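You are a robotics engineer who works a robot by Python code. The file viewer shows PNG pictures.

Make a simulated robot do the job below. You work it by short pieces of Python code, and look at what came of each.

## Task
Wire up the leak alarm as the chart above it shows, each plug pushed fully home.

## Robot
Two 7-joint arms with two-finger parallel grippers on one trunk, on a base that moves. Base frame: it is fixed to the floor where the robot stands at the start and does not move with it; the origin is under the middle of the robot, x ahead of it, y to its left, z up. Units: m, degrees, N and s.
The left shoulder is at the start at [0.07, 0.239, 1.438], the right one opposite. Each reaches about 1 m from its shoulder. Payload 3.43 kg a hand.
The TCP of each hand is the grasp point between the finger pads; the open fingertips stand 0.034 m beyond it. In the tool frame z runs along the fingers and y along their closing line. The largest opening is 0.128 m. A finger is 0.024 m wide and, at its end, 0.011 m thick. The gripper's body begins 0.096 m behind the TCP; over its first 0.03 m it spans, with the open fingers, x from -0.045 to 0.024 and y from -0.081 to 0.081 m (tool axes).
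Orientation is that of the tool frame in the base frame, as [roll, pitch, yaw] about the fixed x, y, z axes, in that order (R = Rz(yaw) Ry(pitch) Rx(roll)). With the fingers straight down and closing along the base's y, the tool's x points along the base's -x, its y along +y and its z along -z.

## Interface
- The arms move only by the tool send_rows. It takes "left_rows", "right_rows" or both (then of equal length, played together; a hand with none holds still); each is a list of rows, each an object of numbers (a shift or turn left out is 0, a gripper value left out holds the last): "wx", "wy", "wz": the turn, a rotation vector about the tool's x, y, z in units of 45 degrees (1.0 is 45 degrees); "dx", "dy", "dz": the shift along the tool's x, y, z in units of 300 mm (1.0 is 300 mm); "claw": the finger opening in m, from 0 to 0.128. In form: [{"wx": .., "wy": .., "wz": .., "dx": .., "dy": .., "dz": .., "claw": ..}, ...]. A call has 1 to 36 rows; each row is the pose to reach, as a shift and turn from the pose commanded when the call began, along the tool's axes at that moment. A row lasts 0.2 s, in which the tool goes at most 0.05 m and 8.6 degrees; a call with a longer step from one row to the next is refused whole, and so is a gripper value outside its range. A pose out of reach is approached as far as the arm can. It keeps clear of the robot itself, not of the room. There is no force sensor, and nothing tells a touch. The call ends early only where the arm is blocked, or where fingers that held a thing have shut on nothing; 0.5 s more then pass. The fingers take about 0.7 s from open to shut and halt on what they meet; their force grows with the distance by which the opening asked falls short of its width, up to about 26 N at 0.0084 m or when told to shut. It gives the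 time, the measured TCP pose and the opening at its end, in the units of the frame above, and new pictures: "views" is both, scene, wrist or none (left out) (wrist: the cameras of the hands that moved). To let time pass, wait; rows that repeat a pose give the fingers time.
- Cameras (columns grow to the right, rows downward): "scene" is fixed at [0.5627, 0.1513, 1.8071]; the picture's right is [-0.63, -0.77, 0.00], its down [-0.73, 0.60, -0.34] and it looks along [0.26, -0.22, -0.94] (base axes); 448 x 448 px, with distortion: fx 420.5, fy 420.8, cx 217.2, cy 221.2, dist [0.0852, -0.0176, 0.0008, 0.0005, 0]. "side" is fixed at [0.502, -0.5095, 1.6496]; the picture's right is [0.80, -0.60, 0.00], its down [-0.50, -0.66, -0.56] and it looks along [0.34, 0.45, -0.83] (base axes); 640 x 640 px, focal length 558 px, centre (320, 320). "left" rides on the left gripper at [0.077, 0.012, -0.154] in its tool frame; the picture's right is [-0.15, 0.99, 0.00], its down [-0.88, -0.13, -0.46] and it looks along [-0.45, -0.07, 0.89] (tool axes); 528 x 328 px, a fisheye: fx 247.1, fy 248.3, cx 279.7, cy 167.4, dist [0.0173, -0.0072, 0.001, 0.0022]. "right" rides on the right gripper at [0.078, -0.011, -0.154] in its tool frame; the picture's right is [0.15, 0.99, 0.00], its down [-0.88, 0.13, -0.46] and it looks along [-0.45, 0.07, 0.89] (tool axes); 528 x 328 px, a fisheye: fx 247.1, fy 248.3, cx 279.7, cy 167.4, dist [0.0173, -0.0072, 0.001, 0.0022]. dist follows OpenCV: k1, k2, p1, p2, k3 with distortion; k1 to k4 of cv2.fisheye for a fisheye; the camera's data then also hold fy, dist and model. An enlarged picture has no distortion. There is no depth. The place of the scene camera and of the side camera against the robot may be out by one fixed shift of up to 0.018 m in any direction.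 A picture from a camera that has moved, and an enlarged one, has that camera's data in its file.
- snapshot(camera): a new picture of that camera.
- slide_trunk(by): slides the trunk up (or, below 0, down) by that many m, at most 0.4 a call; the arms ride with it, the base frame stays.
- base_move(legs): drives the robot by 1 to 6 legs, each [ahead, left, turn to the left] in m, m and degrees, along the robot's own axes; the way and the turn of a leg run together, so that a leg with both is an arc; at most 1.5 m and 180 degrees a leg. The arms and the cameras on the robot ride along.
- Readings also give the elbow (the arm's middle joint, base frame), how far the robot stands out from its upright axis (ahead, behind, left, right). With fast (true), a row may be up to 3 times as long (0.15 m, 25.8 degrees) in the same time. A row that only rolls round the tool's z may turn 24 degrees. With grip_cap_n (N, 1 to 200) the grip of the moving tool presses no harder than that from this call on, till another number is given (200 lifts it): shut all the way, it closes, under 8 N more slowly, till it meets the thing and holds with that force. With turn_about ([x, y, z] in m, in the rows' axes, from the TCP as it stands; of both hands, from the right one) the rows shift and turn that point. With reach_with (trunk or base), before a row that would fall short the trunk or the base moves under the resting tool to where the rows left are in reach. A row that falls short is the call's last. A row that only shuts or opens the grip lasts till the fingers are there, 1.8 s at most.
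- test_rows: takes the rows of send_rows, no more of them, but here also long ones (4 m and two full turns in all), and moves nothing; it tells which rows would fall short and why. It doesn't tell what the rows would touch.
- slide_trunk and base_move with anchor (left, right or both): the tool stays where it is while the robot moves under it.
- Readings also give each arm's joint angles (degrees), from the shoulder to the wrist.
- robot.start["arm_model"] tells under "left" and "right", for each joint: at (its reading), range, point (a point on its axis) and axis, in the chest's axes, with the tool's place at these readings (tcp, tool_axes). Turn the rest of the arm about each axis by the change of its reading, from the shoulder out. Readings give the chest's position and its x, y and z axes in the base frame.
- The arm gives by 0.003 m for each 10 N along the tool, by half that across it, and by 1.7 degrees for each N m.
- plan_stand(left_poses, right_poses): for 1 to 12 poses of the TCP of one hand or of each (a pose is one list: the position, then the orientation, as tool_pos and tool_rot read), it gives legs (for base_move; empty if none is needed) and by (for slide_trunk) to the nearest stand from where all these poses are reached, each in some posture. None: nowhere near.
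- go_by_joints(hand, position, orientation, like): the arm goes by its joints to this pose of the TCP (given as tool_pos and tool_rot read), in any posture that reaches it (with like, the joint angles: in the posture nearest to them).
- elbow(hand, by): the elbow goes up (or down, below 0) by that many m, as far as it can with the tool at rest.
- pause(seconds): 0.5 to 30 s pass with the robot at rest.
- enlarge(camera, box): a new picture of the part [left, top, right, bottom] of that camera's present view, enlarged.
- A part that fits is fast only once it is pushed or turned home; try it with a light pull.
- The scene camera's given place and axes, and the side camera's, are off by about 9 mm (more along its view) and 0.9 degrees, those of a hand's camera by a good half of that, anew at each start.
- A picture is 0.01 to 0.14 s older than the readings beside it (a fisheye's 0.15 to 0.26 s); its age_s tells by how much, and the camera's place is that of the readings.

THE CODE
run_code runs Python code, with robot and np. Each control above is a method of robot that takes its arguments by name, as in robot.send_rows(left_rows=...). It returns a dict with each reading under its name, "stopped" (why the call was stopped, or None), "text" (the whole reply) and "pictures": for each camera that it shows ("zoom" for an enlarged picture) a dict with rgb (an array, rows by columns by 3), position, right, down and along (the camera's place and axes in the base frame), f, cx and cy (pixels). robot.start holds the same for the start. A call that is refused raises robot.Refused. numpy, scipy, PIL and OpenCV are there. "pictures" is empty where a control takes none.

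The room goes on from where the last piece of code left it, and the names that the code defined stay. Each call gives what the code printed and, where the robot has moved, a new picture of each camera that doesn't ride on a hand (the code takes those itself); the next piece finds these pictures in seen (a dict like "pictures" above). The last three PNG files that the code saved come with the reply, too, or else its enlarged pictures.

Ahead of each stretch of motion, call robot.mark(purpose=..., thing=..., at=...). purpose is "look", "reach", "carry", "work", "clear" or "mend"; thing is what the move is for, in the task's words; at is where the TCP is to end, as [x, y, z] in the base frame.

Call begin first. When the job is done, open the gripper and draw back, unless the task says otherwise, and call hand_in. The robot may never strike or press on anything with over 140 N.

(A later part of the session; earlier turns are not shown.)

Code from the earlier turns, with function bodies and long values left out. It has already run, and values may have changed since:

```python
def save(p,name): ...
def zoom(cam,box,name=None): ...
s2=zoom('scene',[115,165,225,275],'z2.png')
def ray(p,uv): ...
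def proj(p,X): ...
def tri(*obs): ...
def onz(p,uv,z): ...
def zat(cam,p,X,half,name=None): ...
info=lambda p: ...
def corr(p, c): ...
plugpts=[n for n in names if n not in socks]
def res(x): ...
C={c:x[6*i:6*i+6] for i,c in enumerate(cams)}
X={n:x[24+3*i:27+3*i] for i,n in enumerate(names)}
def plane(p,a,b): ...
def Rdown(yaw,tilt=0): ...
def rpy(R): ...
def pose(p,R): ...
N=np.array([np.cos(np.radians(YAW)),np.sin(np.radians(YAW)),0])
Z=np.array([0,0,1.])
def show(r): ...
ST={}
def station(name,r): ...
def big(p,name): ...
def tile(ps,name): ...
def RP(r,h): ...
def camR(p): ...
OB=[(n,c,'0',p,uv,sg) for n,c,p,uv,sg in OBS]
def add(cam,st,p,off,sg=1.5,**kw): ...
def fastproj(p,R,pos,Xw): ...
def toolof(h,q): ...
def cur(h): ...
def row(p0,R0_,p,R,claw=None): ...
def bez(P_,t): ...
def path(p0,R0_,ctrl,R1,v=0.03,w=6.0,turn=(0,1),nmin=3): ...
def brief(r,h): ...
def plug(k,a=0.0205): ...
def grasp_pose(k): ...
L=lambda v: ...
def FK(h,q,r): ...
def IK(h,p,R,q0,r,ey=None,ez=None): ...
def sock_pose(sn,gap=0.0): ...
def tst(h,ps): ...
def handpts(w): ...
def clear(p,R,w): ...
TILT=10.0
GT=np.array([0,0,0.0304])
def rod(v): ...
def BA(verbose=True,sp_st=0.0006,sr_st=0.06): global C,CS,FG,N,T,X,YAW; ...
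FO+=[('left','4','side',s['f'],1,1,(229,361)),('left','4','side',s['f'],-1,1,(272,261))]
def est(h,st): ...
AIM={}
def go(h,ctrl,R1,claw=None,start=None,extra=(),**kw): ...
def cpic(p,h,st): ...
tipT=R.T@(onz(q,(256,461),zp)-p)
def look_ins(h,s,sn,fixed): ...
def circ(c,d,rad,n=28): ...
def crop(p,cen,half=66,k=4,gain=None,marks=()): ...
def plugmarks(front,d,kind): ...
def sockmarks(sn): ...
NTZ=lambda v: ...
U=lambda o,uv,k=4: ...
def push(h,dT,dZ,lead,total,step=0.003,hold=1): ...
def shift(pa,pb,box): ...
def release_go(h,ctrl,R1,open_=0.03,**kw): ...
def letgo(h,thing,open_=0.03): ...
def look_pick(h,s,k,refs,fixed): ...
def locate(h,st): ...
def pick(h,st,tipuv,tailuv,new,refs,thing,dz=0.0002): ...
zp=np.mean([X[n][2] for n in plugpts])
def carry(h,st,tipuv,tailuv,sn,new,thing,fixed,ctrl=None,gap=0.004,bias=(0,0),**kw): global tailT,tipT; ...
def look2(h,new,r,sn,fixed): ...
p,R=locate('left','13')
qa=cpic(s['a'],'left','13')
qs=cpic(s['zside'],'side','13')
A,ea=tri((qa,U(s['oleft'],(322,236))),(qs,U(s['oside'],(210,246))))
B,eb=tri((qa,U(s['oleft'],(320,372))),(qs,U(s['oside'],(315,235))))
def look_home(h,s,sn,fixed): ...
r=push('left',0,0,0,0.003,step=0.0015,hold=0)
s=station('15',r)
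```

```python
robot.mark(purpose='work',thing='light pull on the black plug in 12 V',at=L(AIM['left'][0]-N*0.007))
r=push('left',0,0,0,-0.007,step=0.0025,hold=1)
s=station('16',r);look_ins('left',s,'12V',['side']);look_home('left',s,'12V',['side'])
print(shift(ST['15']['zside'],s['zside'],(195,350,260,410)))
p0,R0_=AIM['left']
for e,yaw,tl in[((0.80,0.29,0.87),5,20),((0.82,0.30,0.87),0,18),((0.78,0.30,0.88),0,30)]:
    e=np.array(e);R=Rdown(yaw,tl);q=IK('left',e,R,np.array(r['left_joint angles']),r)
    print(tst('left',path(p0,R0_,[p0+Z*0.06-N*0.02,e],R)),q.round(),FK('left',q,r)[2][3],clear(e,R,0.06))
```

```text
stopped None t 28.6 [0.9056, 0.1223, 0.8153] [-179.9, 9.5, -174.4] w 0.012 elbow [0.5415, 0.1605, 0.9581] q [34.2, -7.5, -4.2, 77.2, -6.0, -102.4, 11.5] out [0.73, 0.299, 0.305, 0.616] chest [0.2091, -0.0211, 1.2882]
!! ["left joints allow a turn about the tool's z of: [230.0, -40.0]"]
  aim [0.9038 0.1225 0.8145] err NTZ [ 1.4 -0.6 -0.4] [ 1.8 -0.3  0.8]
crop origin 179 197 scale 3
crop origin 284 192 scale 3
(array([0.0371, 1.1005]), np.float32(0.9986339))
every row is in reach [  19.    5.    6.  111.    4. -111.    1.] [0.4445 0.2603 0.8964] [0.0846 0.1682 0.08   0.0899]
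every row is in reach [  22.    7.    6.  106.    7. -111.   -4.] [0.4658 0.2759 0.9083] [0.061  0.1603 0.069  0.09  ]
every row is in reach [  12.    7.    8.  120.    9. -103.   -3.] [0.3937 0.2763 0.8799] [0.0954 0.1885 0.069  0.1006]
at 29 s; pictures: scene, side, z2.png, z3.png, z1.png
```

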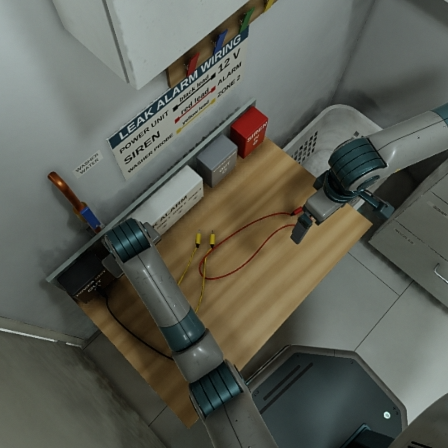

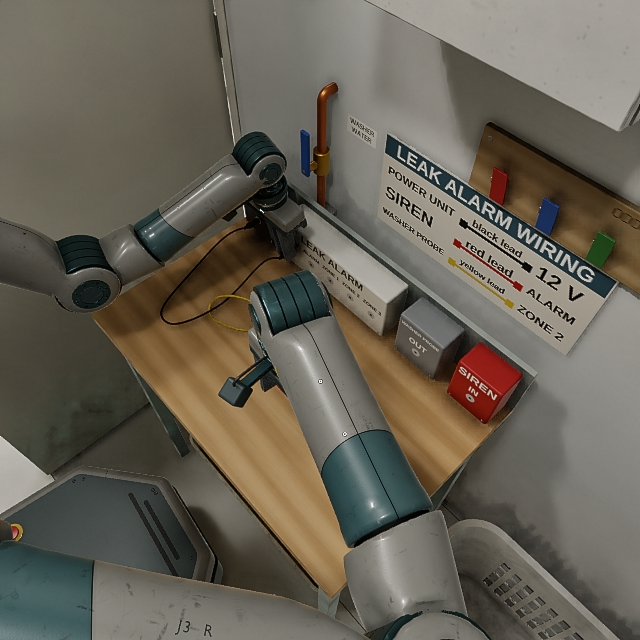

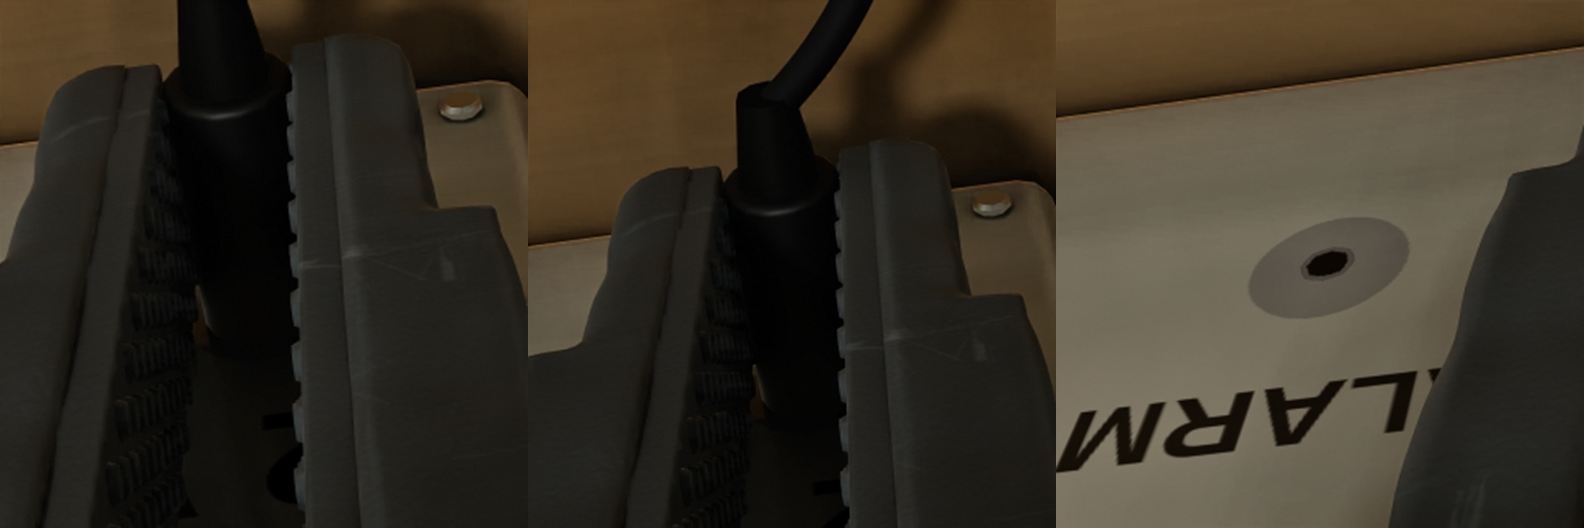

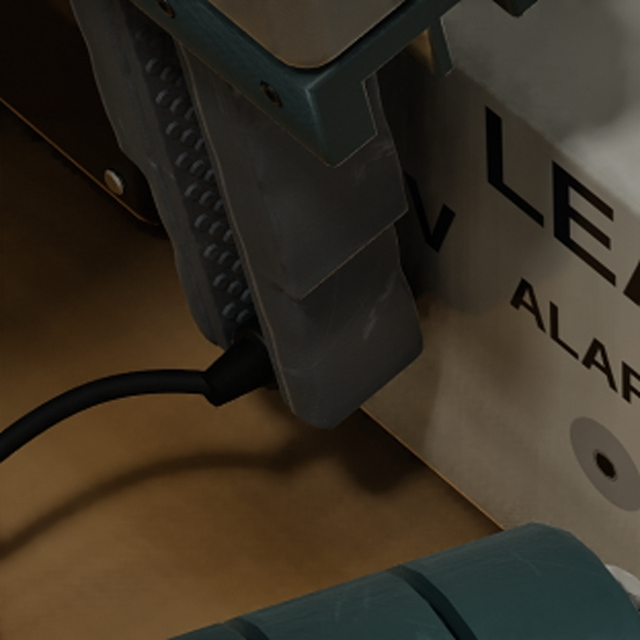

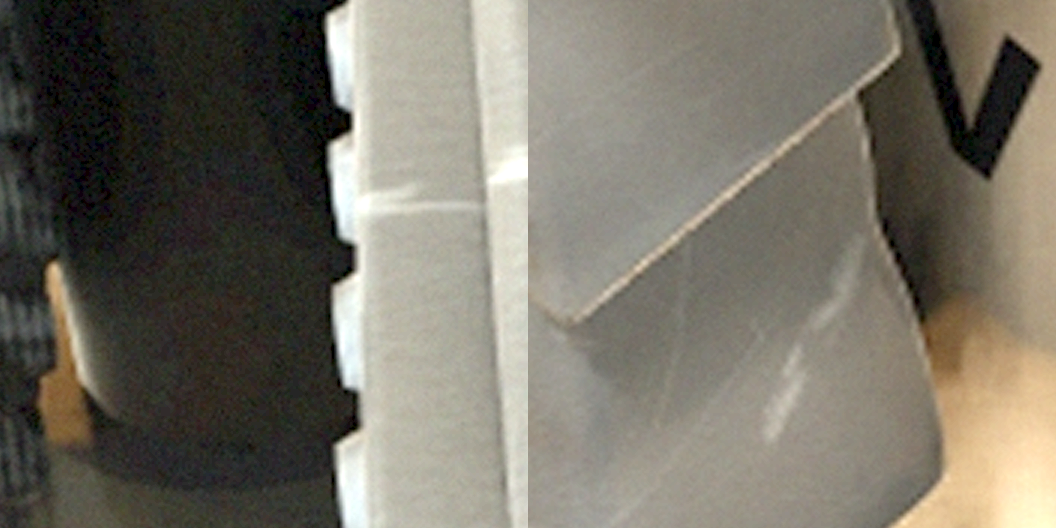

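```python
letgo('left','black plug in 12 V')
p0=AIM['left'][0];e=np.array([0.81,0.29,0.87])
robot.mark(purpose='clear',thing='black lead',at=L(e))
r=go('left',[p0+Z*0.075-N*0.015,e],Rdown(-8,18),v=0.03,turn=(0.2,1))
s=station('17',r)
a=zoom('scene',[115,165,225,275],'z1.png');print(shift(s2,a,(322,258,356,340)),shift(s2,a,(380,258,412,335)))
b=zoom('side',[195,165,315,285],'z2.png')
big(s['left'],'z3.png')
```

```text
open 0.0297 None
stopped None t 32.1 [0.8127, 0.2918, 0.8734] [-180.0, 17.8, 171.9] w 0.0297 elbow [0.4607, 0.2854, 0.9038] q [21.5, 8.1, 5.7, 108.6, 10.9, -112.9, -9.4] out [0.63, 0.299, 0.388, 0.615] chest [0.2091, -0.0209, 1.287]
!! ["left joints allow a turn about the tool's z of: [210.0, -80.0]"]
  aim [0.81 0.29 0.87] err mm [0.8 1.6 2.5] deg [0.08 0.24 0.05]
(array([ 0.6993, -1.6704]), np.float32(0.9772032)) (array([-0.1927, -0.1116]), np.float32(0.9977785))
at 32 s; pictures: scene, side, z1.png, z2.png, z3.png
```

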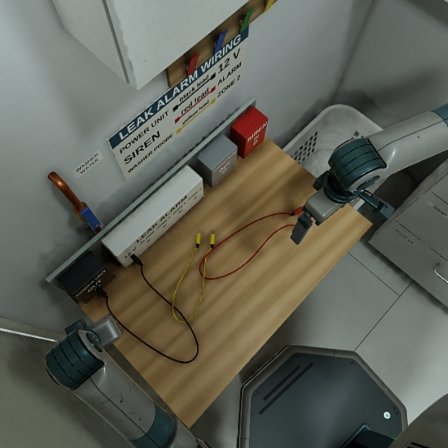

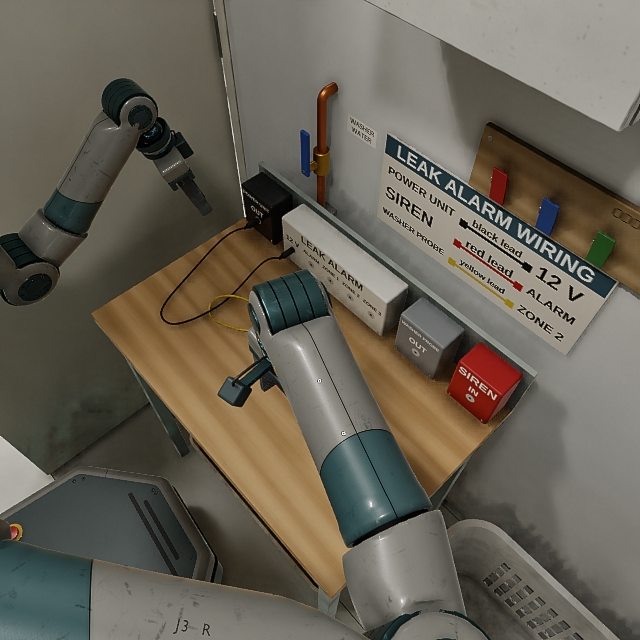

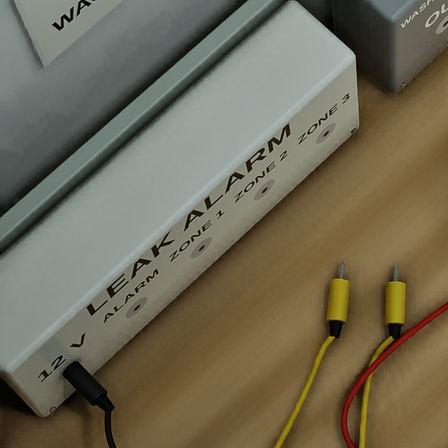

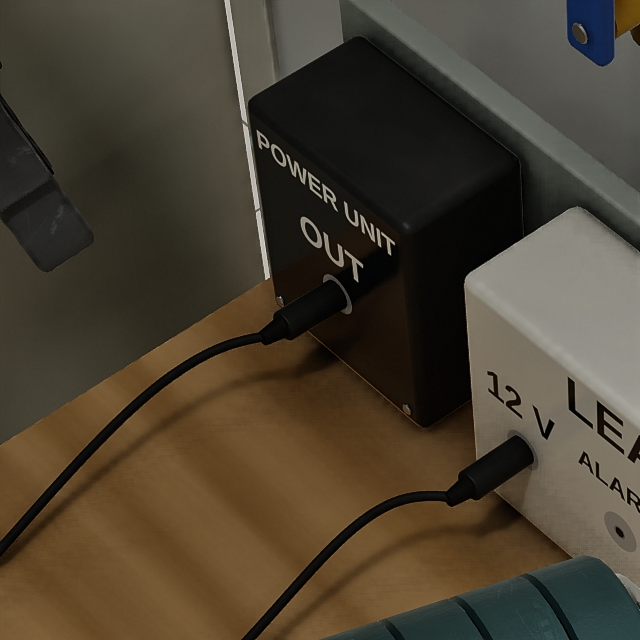

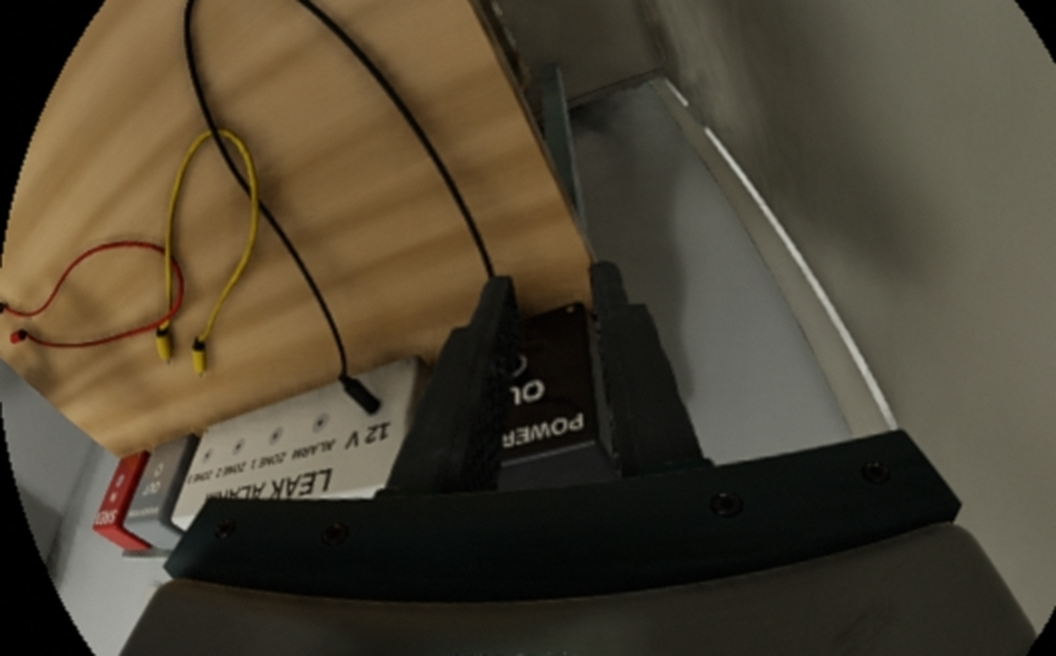

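```python
q=corr(a,C['scene'])
X0={k:v.copy() for k,v in X.items()}
NOW={}
NOW['y1']=(onz(q,(342,263),zp),onz(q,(334,337),zp));print(NOW['y1'],X['y1tip'],X['y1tail'])
def plug(k,a=0.021):
    tp,tl=NOW.get(k,(X[k+'tip'],X[k+'tail']))
    d=tp-tl;d[2]=0;d/=np.linalg.norm(d);c=tl+d*a;c[2]=zp
    return c,np.degrees(np.arctan2(d[1],d[0]))
g,Rg=grasp_pose('y1');print(g,plug('y1'))
pc,Rc=cur('right');pr,Rr=RP(r,'right')
robot.mark(purpose='reach',thing='plug of the yellow lead',at=L(g))
r=go('right',[g+Z*0.13,g+Z*0.024],Rg,claw=0.03,start=((pc+pr)/2,Rc),v=0.04)
r=robot.pause(seconds=0.5);brief(r,'right')
s=station('18',r)
look_pick('right',s,'y1',['Z2','Z1'],[('scene',g-Z*0.02),('left',g-Z*0.02)])
```

```text
(array([ 0.8816, -0.0567,  0.7462]), array([ 0.8453, -0.0204,  0.7462])) [ 0.8822 -0.0547  0.7462] [ 0.8441 -0.0201  0.7462]
[ 0.8564 -0.0315  0.7762] (array([ 0.8601, -0.0353,  0.7462]), np.float64(-44.94564224383649))
stopped None t 35.8 [0.8533, -0.0278, 0.7997] [-179.9, 10.2, 135.0] w 0.0303 elbow [0.6516, -0.2908, 1.094] q [62.3, 7.9, -84.9, 72.8, -126.3, 86.5, -68.9] out [0.7, 0.299, 0.389, 0.339] chest [0.2093, -0.0192, 1.2876]
!! ["right joints allow a turn about the tool's z of: [260.0, -110.0]"]
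  aim [ 0.8564 -0.0315  0.8002] err mm [-3.3  2.6 -0.7] deg [-0.14  0.06 -0.15]
stopped None t 36.3 [0.8534, -0.028, 0.7998] [-180.0, 10.2, 134.9] w 0.0303 elbow [0.6542, -0.2899, 1.09] q [62.3, 8.0, -84.9, 72.9, -126.2, 86.5, -68.9] out [0.7, 0.299, 0.389, 0.339] chest [0.2094, -0.0191, 1.2876]
predicted [[250. 462.]
 [290. 104.]] [254. 251.] [247. 252.]
at 36 s; pictures: scene, side, z1.png, z2.png, z3.png
```

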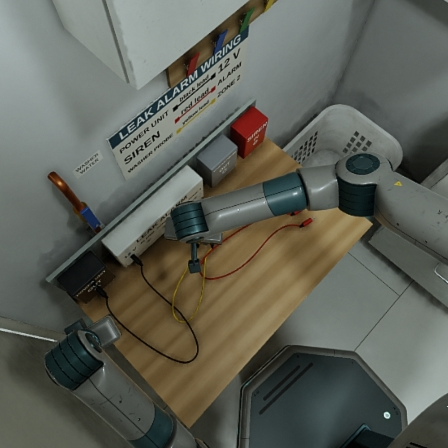

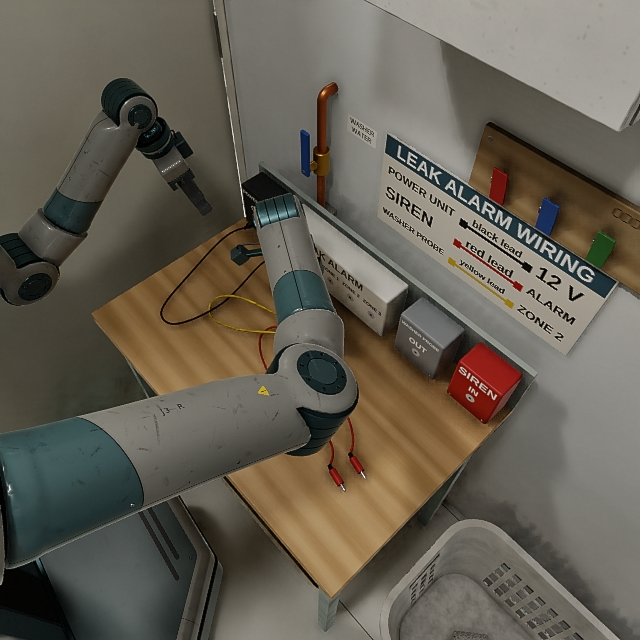

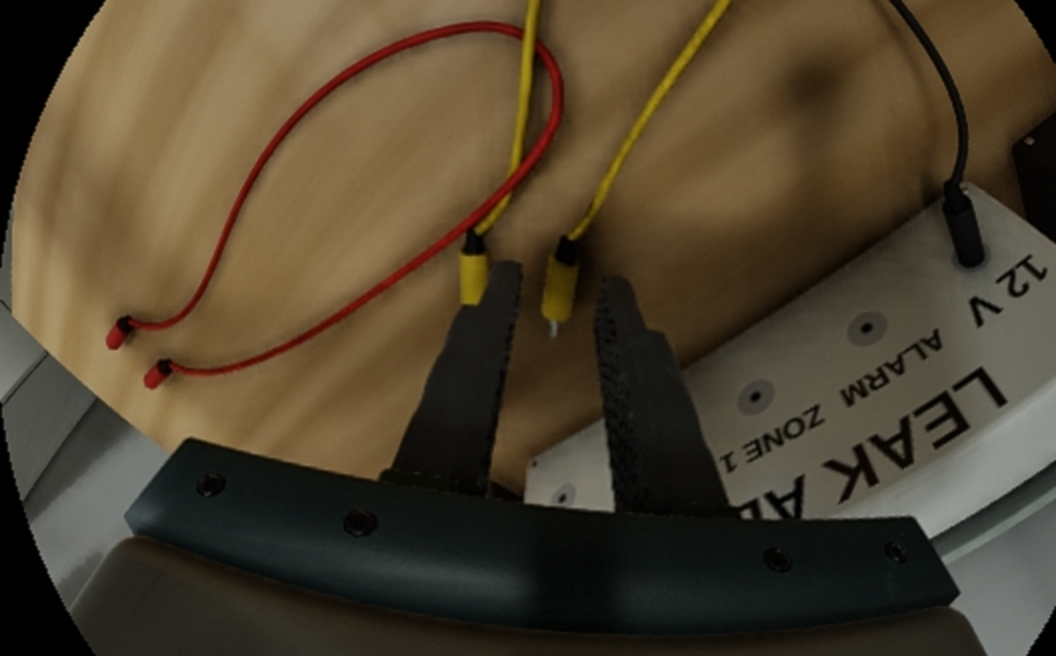

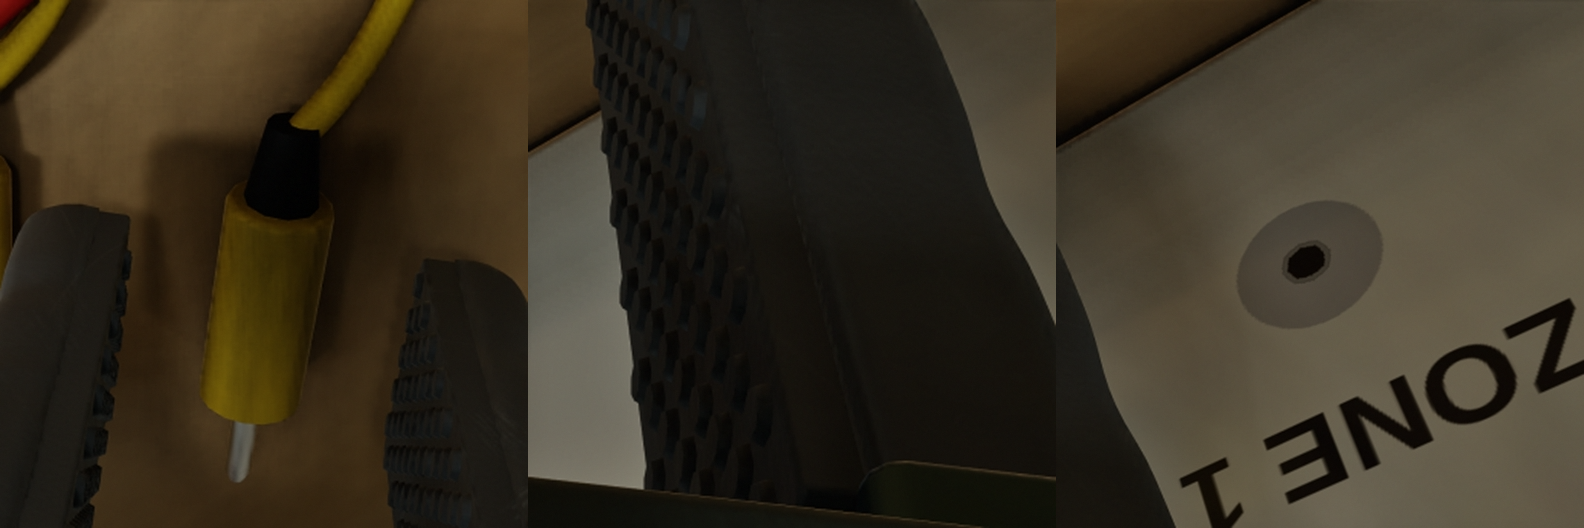

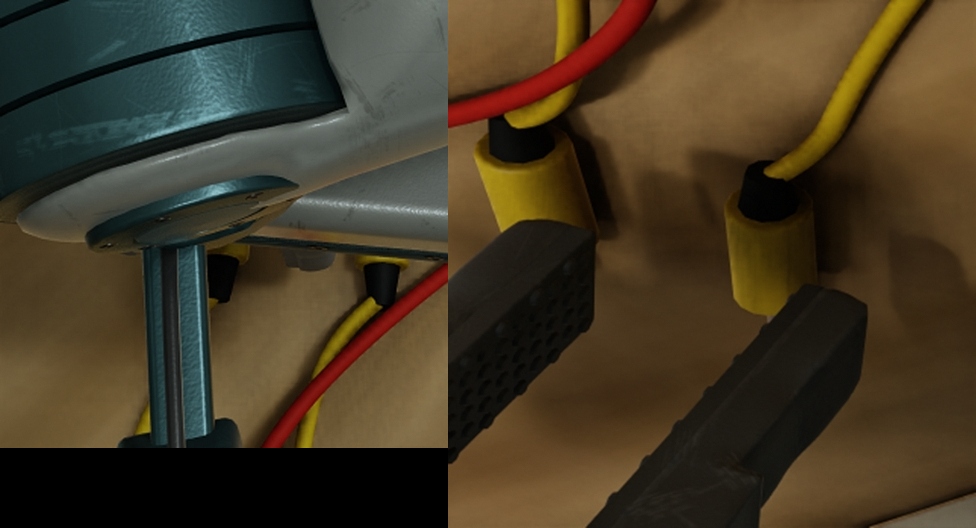

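```python
q=corr(s['right'],C['right']);s['d']=zat('right',q,X['ALARM'],32);s['e']=zat('right',q,X['Z3'],32)
q=corr(s['left'],C['left']);s['f']=zat('left',q,X['Z2'],30);s['g']=zat('left',q,(X['probe']+X['siren'])/2,20);s['h']=zat('left',q,X['ALARM'],30)
s['i']=zat('right',corr(s['right'],C['right']),plug('y2')[0],36)
tile([s[k] for k in 'def'],'z1.png');tile([s[k] for k in 'ghi'],'z2.png')
```

```text
at 36 s; pictures: z1.png, z2.png
```

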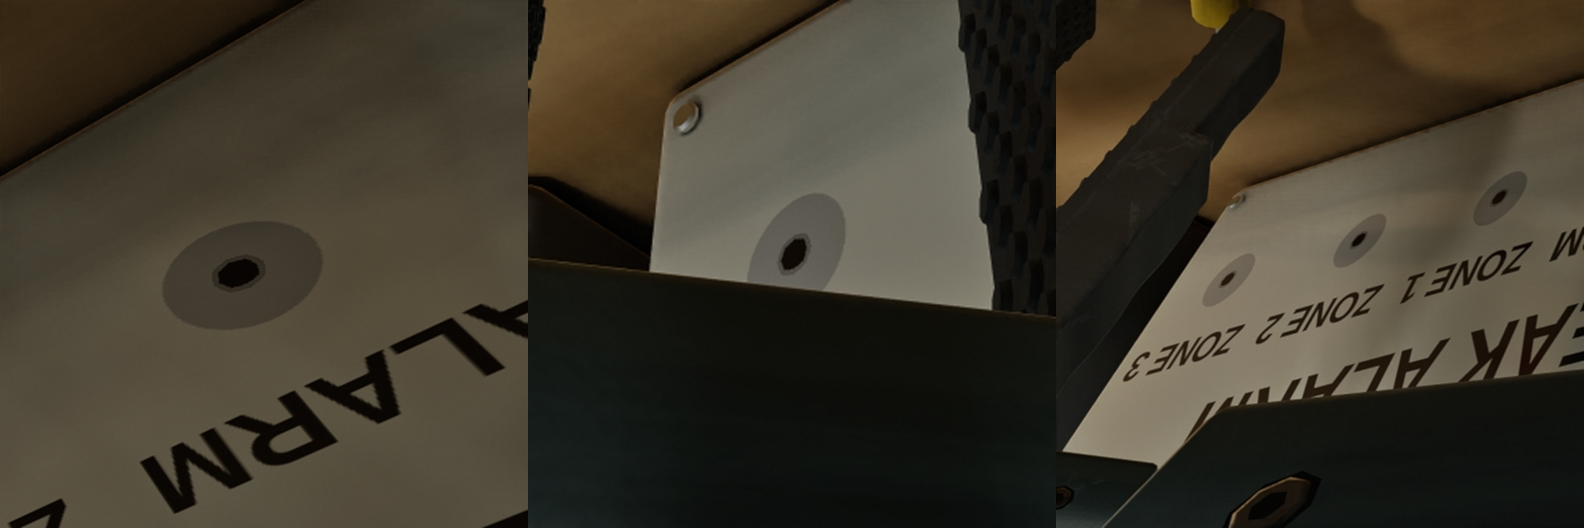

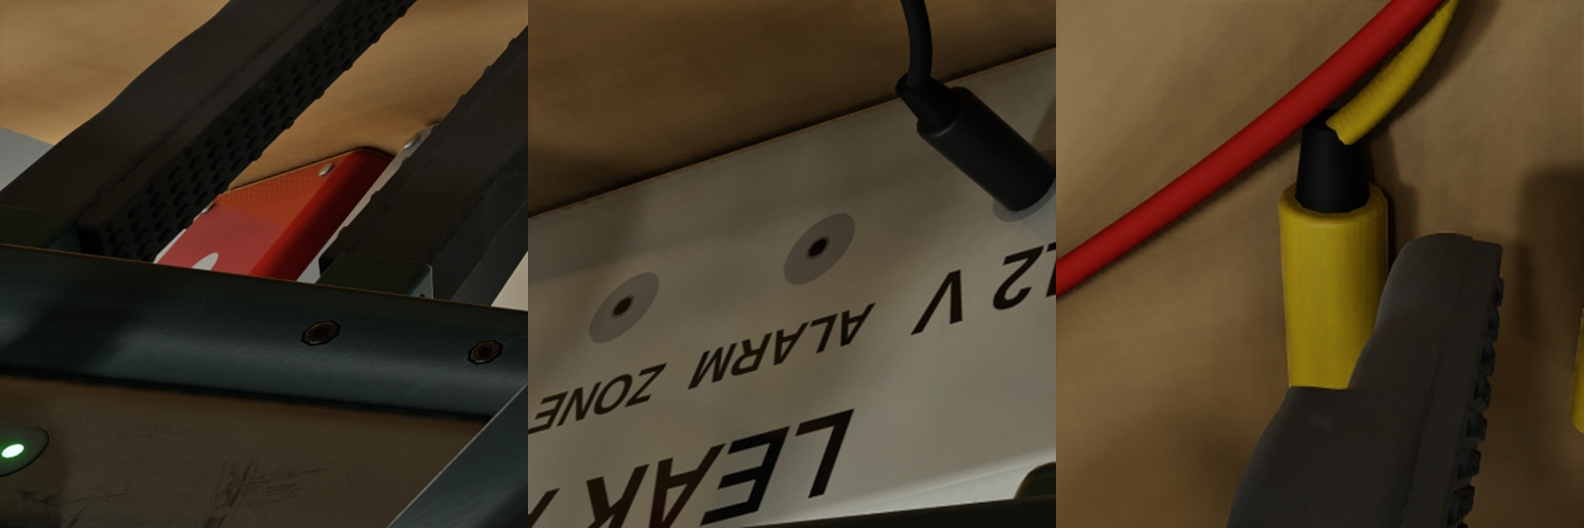

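```python
add('right','18',s['c'],2,Z1=(1310,264.5));add('right','18',s['d'],0,ALARM=(242.5,275));add('right','18',s['e'],1,Z3=(796,256))
add('right','18',s['i'],2,3,y2tail=(1332,122))
add('left','18',s['f'],2,Z3=(1228.5,280),Z2=(1360,240.5),Z1=(1500,198.5));add('left','18',s['h'],1,ALARM=(820,248.5),Z1=(625,307.5))
FO+=[('right','18','right',s['a'],1,-1,(131,215)),('right','18','right',s['a'],1,1,(423,258)),
     ('right','18','left',s['zleft'],1,-1,(595-448,234)),('right','18','left',s['zleft'],-1,-1,(593-448,327))]
print([ (o[0],o[2]) for o in OB if np.abs(o[3]['along']-ST[o[2]][o[1]]['along']).max()>0.001])
BA(True,sp_st=0.001,sr_st=0.08)
zp=np.mean([X[n][2] for n in plugpts]);print(zp)
```

```text
[]
chi2 94.44428831773173 226 yaw 5.711345575259358 finger [0.0118 0.0008 0.0338]
side [ 0.0054 -0.0012 -0.011 ] [-0.3562  0.3762  0.1185] [0.0035 0.0045 0.002 ]
scene [ 0.0002 -0.0057 -0.0119] [0.5092 0.3755 0.565 ] [0.0058 0.006  0.0019]
left [ 0.0022 -0.0007  0.0032] [-0.0295 -0.0446 -0.2547] [0.0004 0.0005 0.0007]
right [ 0.0007 -0.0019  0.0082] [-0.2163 -0.1979 -0.1357] [0.0004 0.0005 0.0007]
('left', '0') [-0.0009 -0.     -0.0003] [ 0.0035 -0.0598 -0.0053]
('left', '1') [ 0.0005 -0.0006 -0.0001] [ 0.0366  0.0318 -0.0079]
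('left', '10') [ 0.0002  0.0006 -0.    ] [-0.0154  0.0043 -0.0095]
('left', '11') [ 0.0001  0.0008 -0.0003] [-0.0186 -0.0031 -0.0137]
('left', '12') [ 0.0006 -0.0009  0.0002] [0.0212 0.0154 0.0034]
('left', '13') [-0.001  -0.0007 -0.0002] [ 0.0159 -0.0264  0.0059]
('left', '18') [-0.0002 -0.0004 -0.0003] [ 0.0049 -0.0033  0.0428]
('left', '2') [ 0.     -0.0002  0.0002] [-0.0049 -0.0023 -0.0053]
('left', '3') [-0.0002  0.0013 -0.0001] [-0.0499 -0.0096 -0.0032]
('left', '4') [-0.001   0.0011 -0.    ] [-0.0264 -0.0203 -0.0122]
('left', '5') [0.0009 0.0008 0.0004] [-0.0163  0.0284 -0.0168]
('left', '6') [ 0.0002 -0.0006  0.0007] [0.0199 0.0158 0.024 ]
('left', '7') [-0.0008 -0.0004 -0.0004] [ 0.0098 -0.0248  0.0069]
('left', '8') [0.0005 0.     0.0002] [-0.0003  0.0142 -0.0011]
('right', '0') [ 0.0001  0.0005 -0.0002] [-0.0424  0.0104  0.019 ]
('right', '1') [-0.0006 -0.0002  0.0006] [ 0.0218 -0.0345  0.0005]
('right', '18') [-0.0003 -0.0007  0.0003] [ 0.015  -0.0201 -0.0359]
('right', '2') [-0.0001 -0.0002 -0.0002] [ 0.0032  0.003  -0.0107]
power [0.9145 0.2372 0.7845] [0.0005 0.0004 0.0008]
12V [0.9258 0.1247 0.7845] [0.0005 0.0004 0.0008]
ALARM [0.9314 0.0691 0.7845] [0.0006 0.0004 0.0008]
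Z1 [0.9369 0.0133 0.7845] [0.0006 0.0004 0.0008]
Z2 [ 0.9423 -0.0423  0.7845] [0.0007 0.0006 0.0008]
Z3 [ 0.9478 -0.0981  0.7846] [0.0007 0.0006 0.0008]
probe [ 0.9593 -0.2108  0.7845] [0.001  0.0008 0.0008]
siren [ 0.9717 -0.3354  0.7845] [0.0011 0.0009 0.0008]
k1tip [0.8263 0.2095 0.7457] [0.0005 0.0004 0.0009]
k1tail [0.7879 0.1821 0.7456] [0.0005 0.0004 0.0009]
k2tip [0.8488 0.1781 0.7457] [0.0005 0.0004 0.0009]
k2tail [0.8107 0.1505 0.7459] [0.0005 0.0004 0.0009]
y1tip [ 0.8831 -0.0548  0.7456] [0.0007 0.0006 0.0009]
y1tail [ 0.8448 -0.0202  0.7456] [0.0008 0.0007 0.001 ]
y2tip [ 0.8582 -0.0837  0.7454] [0.0007 0.0006 0.0009]
y2tail [ 0.8197 -0.0501  0.7458] [0.0007 0.0006 0.001 ]
r1tip [ 0.7484 -0.3278  0.7459] [0.0008 0.0007 0.001 ]
r1tail [ 0.7539 -0.276   0.7454] [0.0008 0.0007 0.001 ]
r2tip [ 0.708  -0.3233  0.7458] [0.0008 0.0007 0.001 ]
r2tail [ 0.7137 -0.2714  0.7455] [0.0007 0.0007 0.001 ]
0.7456655129965047
at 36 s; pictures: none, as the robot has not moved
```

```python
def descend(h,st,tipuv,tailuv,new,refs,thing,a=0.0198,dz=0.0004,relocate=True,ctrl=None,claw=None):
    s=ST[st];p,R=locate(h,st) if relocate else est(h,st);q=cpic(s['a'],h,st)
    tp,tl=onz(q,tipuv,zp),onz(q,tailuv,zp);d=(tp-tl)/np.linalg.norm(tp-tl);y=np.degrees(np.arctan2(d[1],d[0]))
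    Rg=Rdown(y,TILT);g=tl+d*a-Rg@GT+Z*dz
    print('plug',tl,tp,y,np.linalg.norm(tp-tl),'move',(g-p)*1000)
    robot.mark(purpose='reach',thing=thing,at=L(g))
    r=go(h,[g+Z*0.012,g] if ctrl is None else ctrl(g,d),Rg,start=(p,R),v=0.01,claw=claw)
    return look_grip(h,new,r,refs)
def look_grip(h,new,r,refs):
    s=station(new,r);q=corr(s[h],C[h]);p,R=cur(h)
    s['a']=zat(h,q,p+R@(GT+[-0.004,0,0]),38);s['b']=zat(h,q,X[refs[0]],32);s['c']=zat(h,q,X[refs[1]],32)
    tile([s[k] for k in 'abc'],'z2.png')
    return s
s=descend('right','18',(238,481),(294,124),'19',['Z1','ALARM'],'plug of the yellow lead',relocate=False)
```

```text
plug [ 0.8458 -0.0213  0.7457] [ 0.8831 -0.0578  0.7457] -44.29685480881997 0.05221484351434804 move [  3.8087  -2.5858 -23.8453]
stopped None t 37.6 [0.8604, -0.0297, 0.7772] [179.7, 10.0, 135.7] w 0.0303 elbow [0.6487, -0.2823, 1.0829] q [61.1, 7.3, -85.8, 69.4, -127.0, 83.3, -71.2] out [0.705, 0.299, 0.389, 0.335] chest [0.2094, -0.0192, 1.2876]
!! ["right joints allow a turn about the tool's z of: [260.0, -110.0]"]
  aim [ 0.8562 -0.0315  0.776 ] err mm [2.4 1.1 1.5] deg [ 0.2  -0.17 -0.02]
at 38 s; pictures: scene, side, z2.png
```

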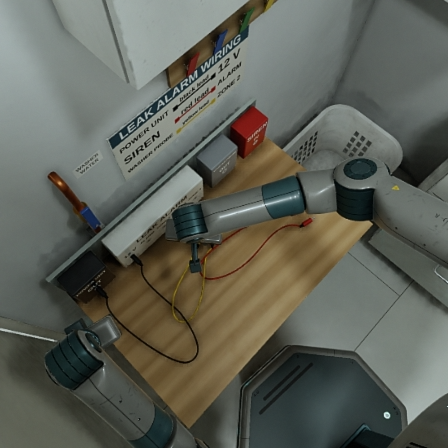

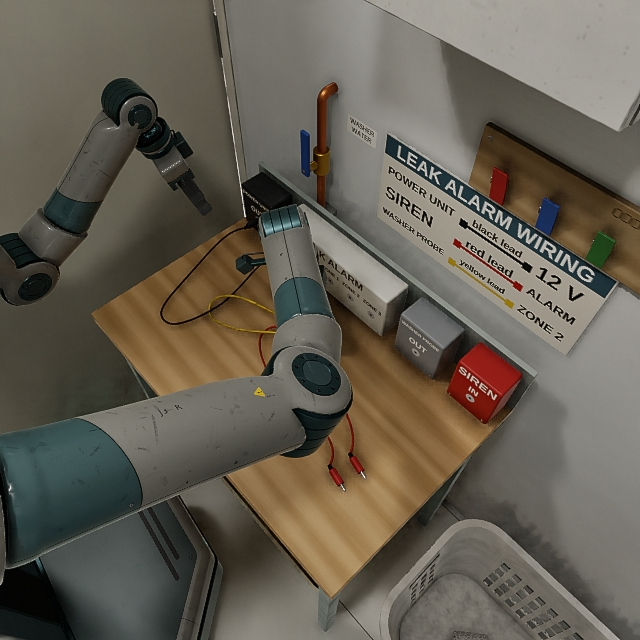

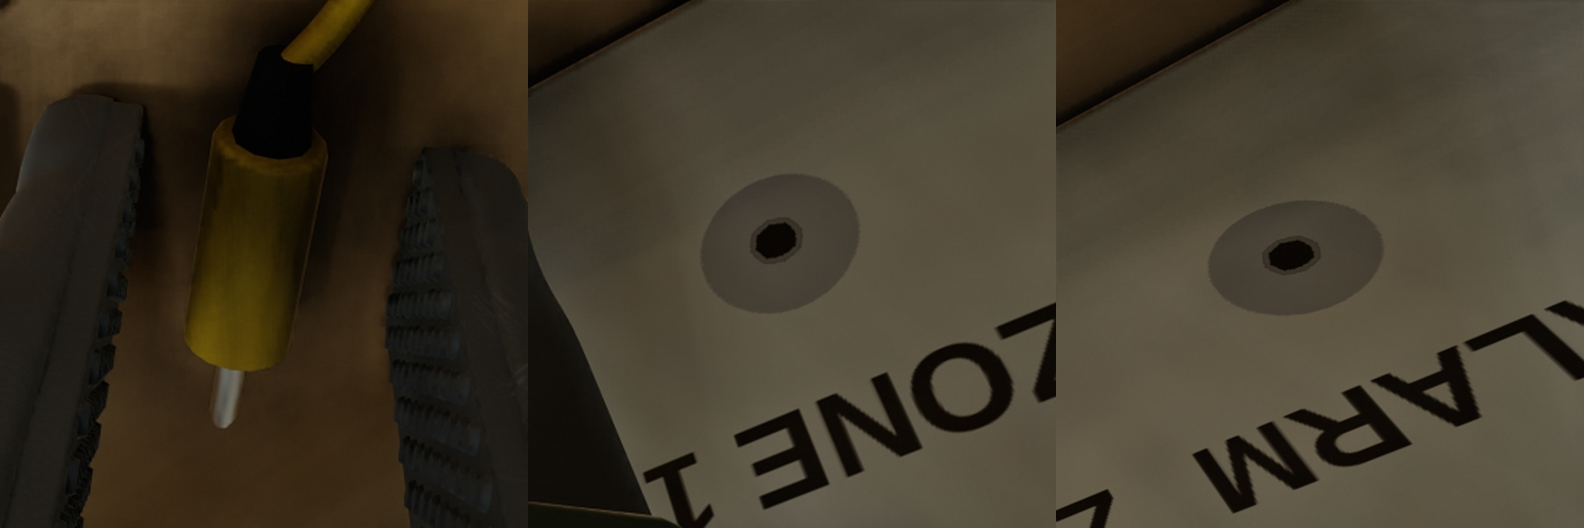

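```python
def inhand(h,st,tipuv,tailuv):
    s=ST[st];p,R=locate(h,st);q=cpic(s['a'],h,st)
    tp,tl=onz(q,tipuv,zp),onz(q,tailuv,zp);d=(tp-tl)/np.linalg.norm(tp-tl);G=p+R@GT
    o=np.array([(G-tl)@d,(G-tl)@np.cross(Z,d),G[2]-zp])*1000
    print('grip along, left, up (mm)',o,'len',np.linalg.norm(tp-tl));return o
def close(h,new,refs):
    r=robot.send_rows(**{h+'_rows':[{'claw':0.0}]});brief(r,h);return look_grip(h,new,r,refs)
add('right','19',s['b'],1,Z1=(780,243.5));add('right','19',s['c'],2,ALARM=(1296,257.5))
o=inhand('right','19',(222,428),(286,56))
if 18<o[0]<23.5 and o[2]<1.6: s=close('right','20',['Z1','ALARM'])
```

```text
station 19 [-0.8  0.3  0.6] [-0.02  0.01 -0.01] res [-0.7  0.8  0.1 -0.9]
grip along, left, up (mm) [21.7165  1.3678  1.6397] len 0.05251280799572343
at 38 s; pictures: none, as the robot has not moved
```

```python
def close(h,new,refs,adj=(0,0,0)):
    p0,R0_=AIM[h];f=-R0_[:,0].copy();f[2]=0;f/=np.linalg.norm(f)
    p=p0+(f*adj[0]+np.cross(Z,f)*adj[1]+Z*adj[2])/1000
    rows=[row(p0,R0_,p,R0_,0.0)] if not any(adj) else [row(p0,R0_,p,R0_,0.022),row(p0,R0_,p,R0_,0.0)]
    r=robot.send_rows(**{h+'_rows':rows});brief(r,h);AIM[h]=(p,R0_);return look_grip(h,new,r,refs)
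s=close('right','20',['Z1','ALARM'],adj=(-0.5,-0.7,-1.0))
```

```text
stopped None t 38.3 [0.8589, -0.0302, 0.7766] [179.7, 10.1, 135.7] w 0.0118 elbow [0.6487, -0.2823, 1.0829] q [61.1, 7.5, -85.8, 69.7, -127.0, 83.3, -71.1] out [0.704, 0.299, 0.389, 0.336] chest [0.2093, -0.0191, 1.2877]
!! ["right joints allow a turn about the tool's z of: [260.0, -110.0]"]
at 38 s; pictures: scene, side, z2.png
```

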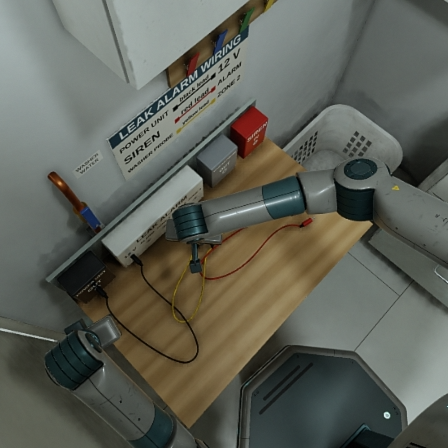

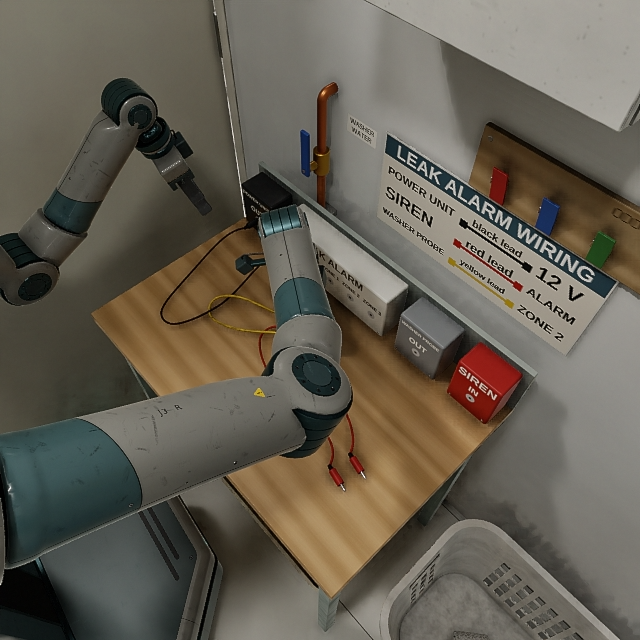

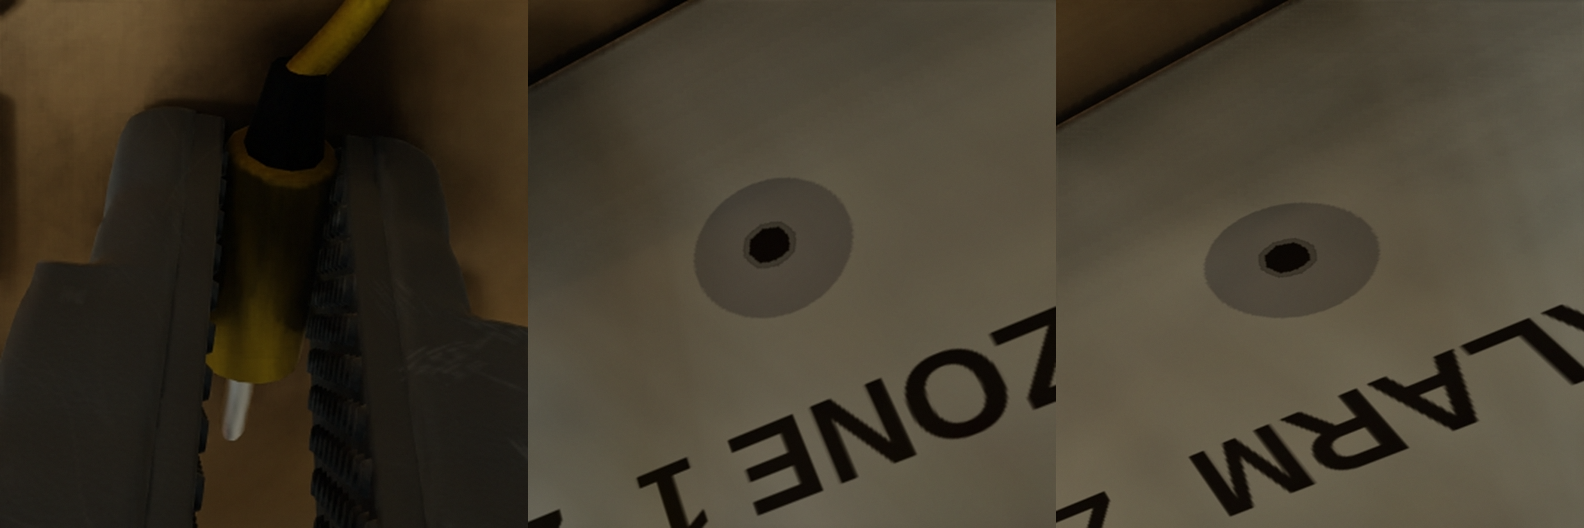

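```python
add('right','20',s['b'],1,Z1=(773.5,247.5));add('right','20',s['c'],2,ALARM=(1291.5,260))
s=carry('right','20',(231,440),(298,68),'Z2','21','plug of the yellow lead, to ZONE 2',['left','side','scene'],gap=0.006,ctrl=lambda p,e:[p+Z*0.04,e-N*0.045,e],turn=(0.05,0.85))
```

```text
station 20 [-0.5 -0.4  0.2] [-0.01  0.    0.01] res [-0.4  0.2  0.1 -0.4]
in hand [-0.0311 -0.0001  0.0366] [0.0208 0.0001 0.0274] 0.052791235439114896
stopped None t 41.8 [0.8996, -0.047, 0.8154] [-179.8, 9.5, -174.3] w 0.0117 elbow [0.666, -0.3201, 1.1222] q [67.6, 12.4, -89.6, 71.1, -117.9, 73.5, -123.5] out [0.725, 0.299, 0.389, 0.371] chest [0.2087, -0.0189, 1.2874]
!! ["right joints allow a turn about the tool's z of: [320.0, -50.0]"]
  aim [ 0.8994 -0.0464  0.8151] err mm [ 0.8 -2.1 -0.9] deg [-0.12  0.46 -0.07]
crop origin 192 213 scale 4
crop origin 269 212 scale 4
crop origin 314 207 scale 4
crop origin 122 128 scale 4
at 42 s; pictures: scene, side, z2.png, z3.png
```

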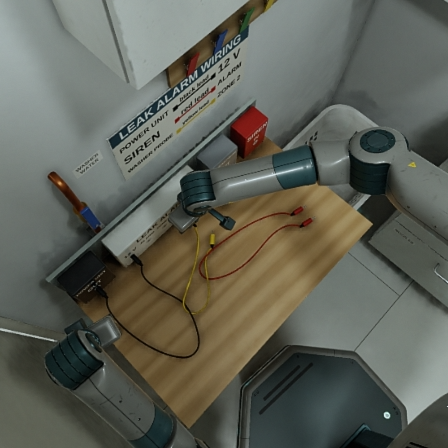

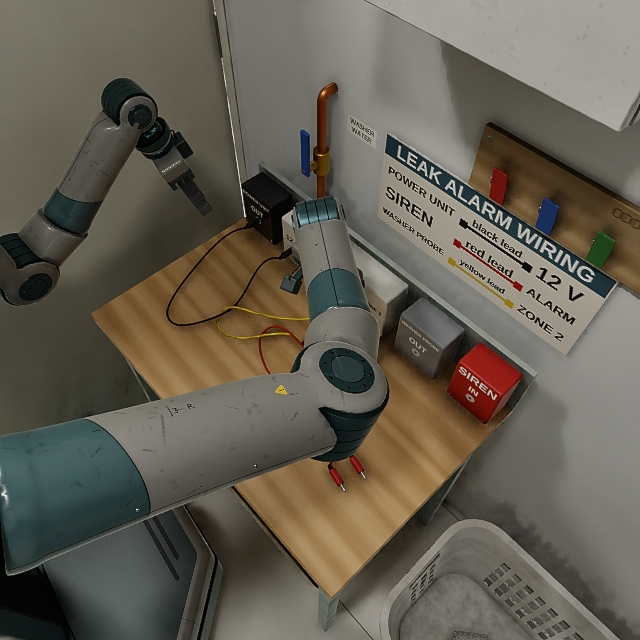

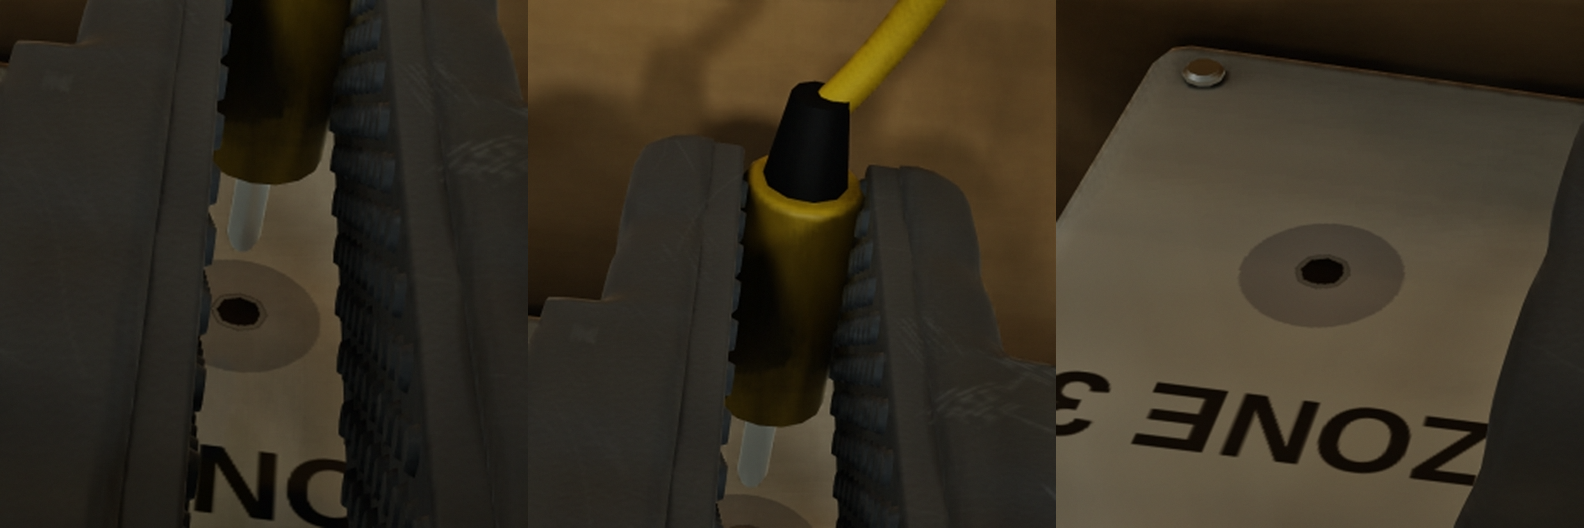

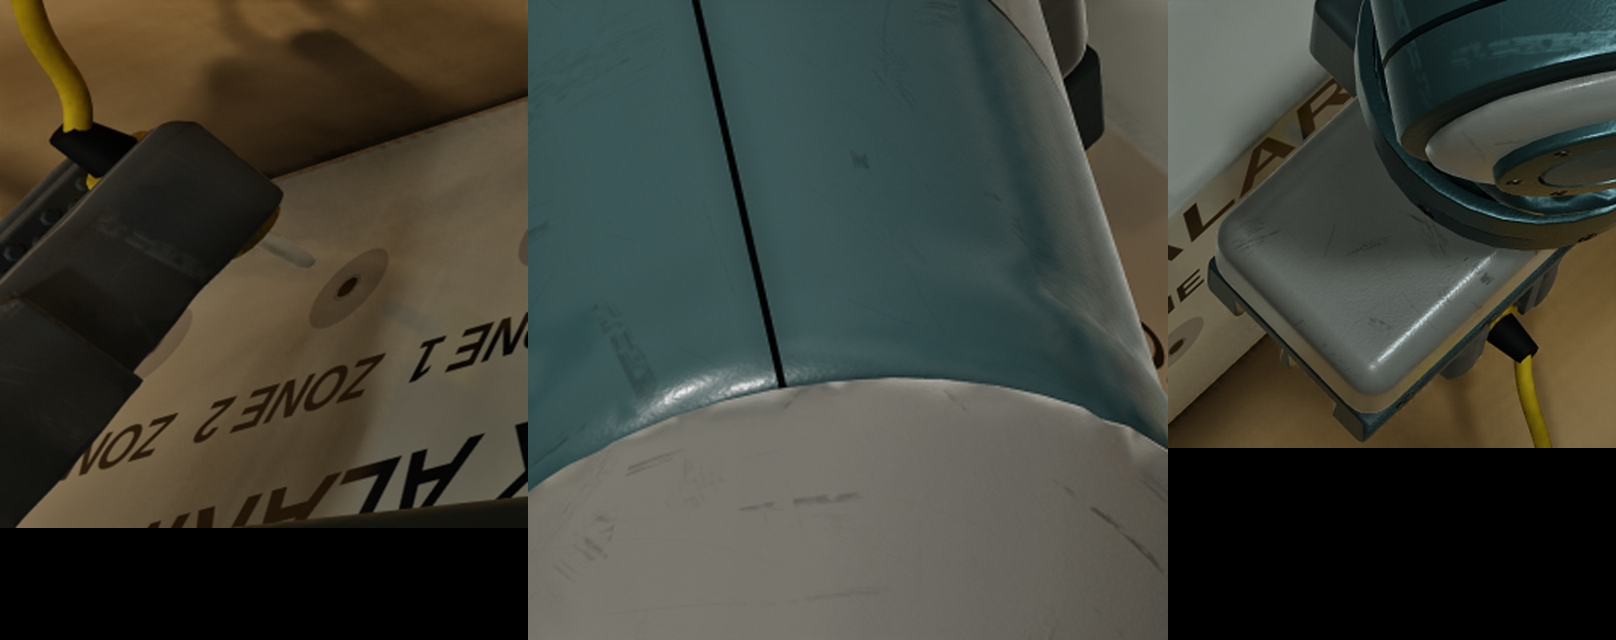

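```python
def crops(h,s,sn,fixed):
    ims=[]
    for c,k in [(h,'a')]+[(c,'z'+c) for c in fixed]:
        q=corr(s[k],C[c]);cen=proj(q,X[sn]-N*0.003);s['o'+c]=(int(cen[0]-66),int(cen[1]-66));ims.append(crop(q,cen))
    tile(ims,'z1.png')
crops('right',s,'Z2',['left'])
```

```text
crop origin 192 213 scale 4
crop origin 269 212 scale 4
at 42 s; pictures: z1.png
```

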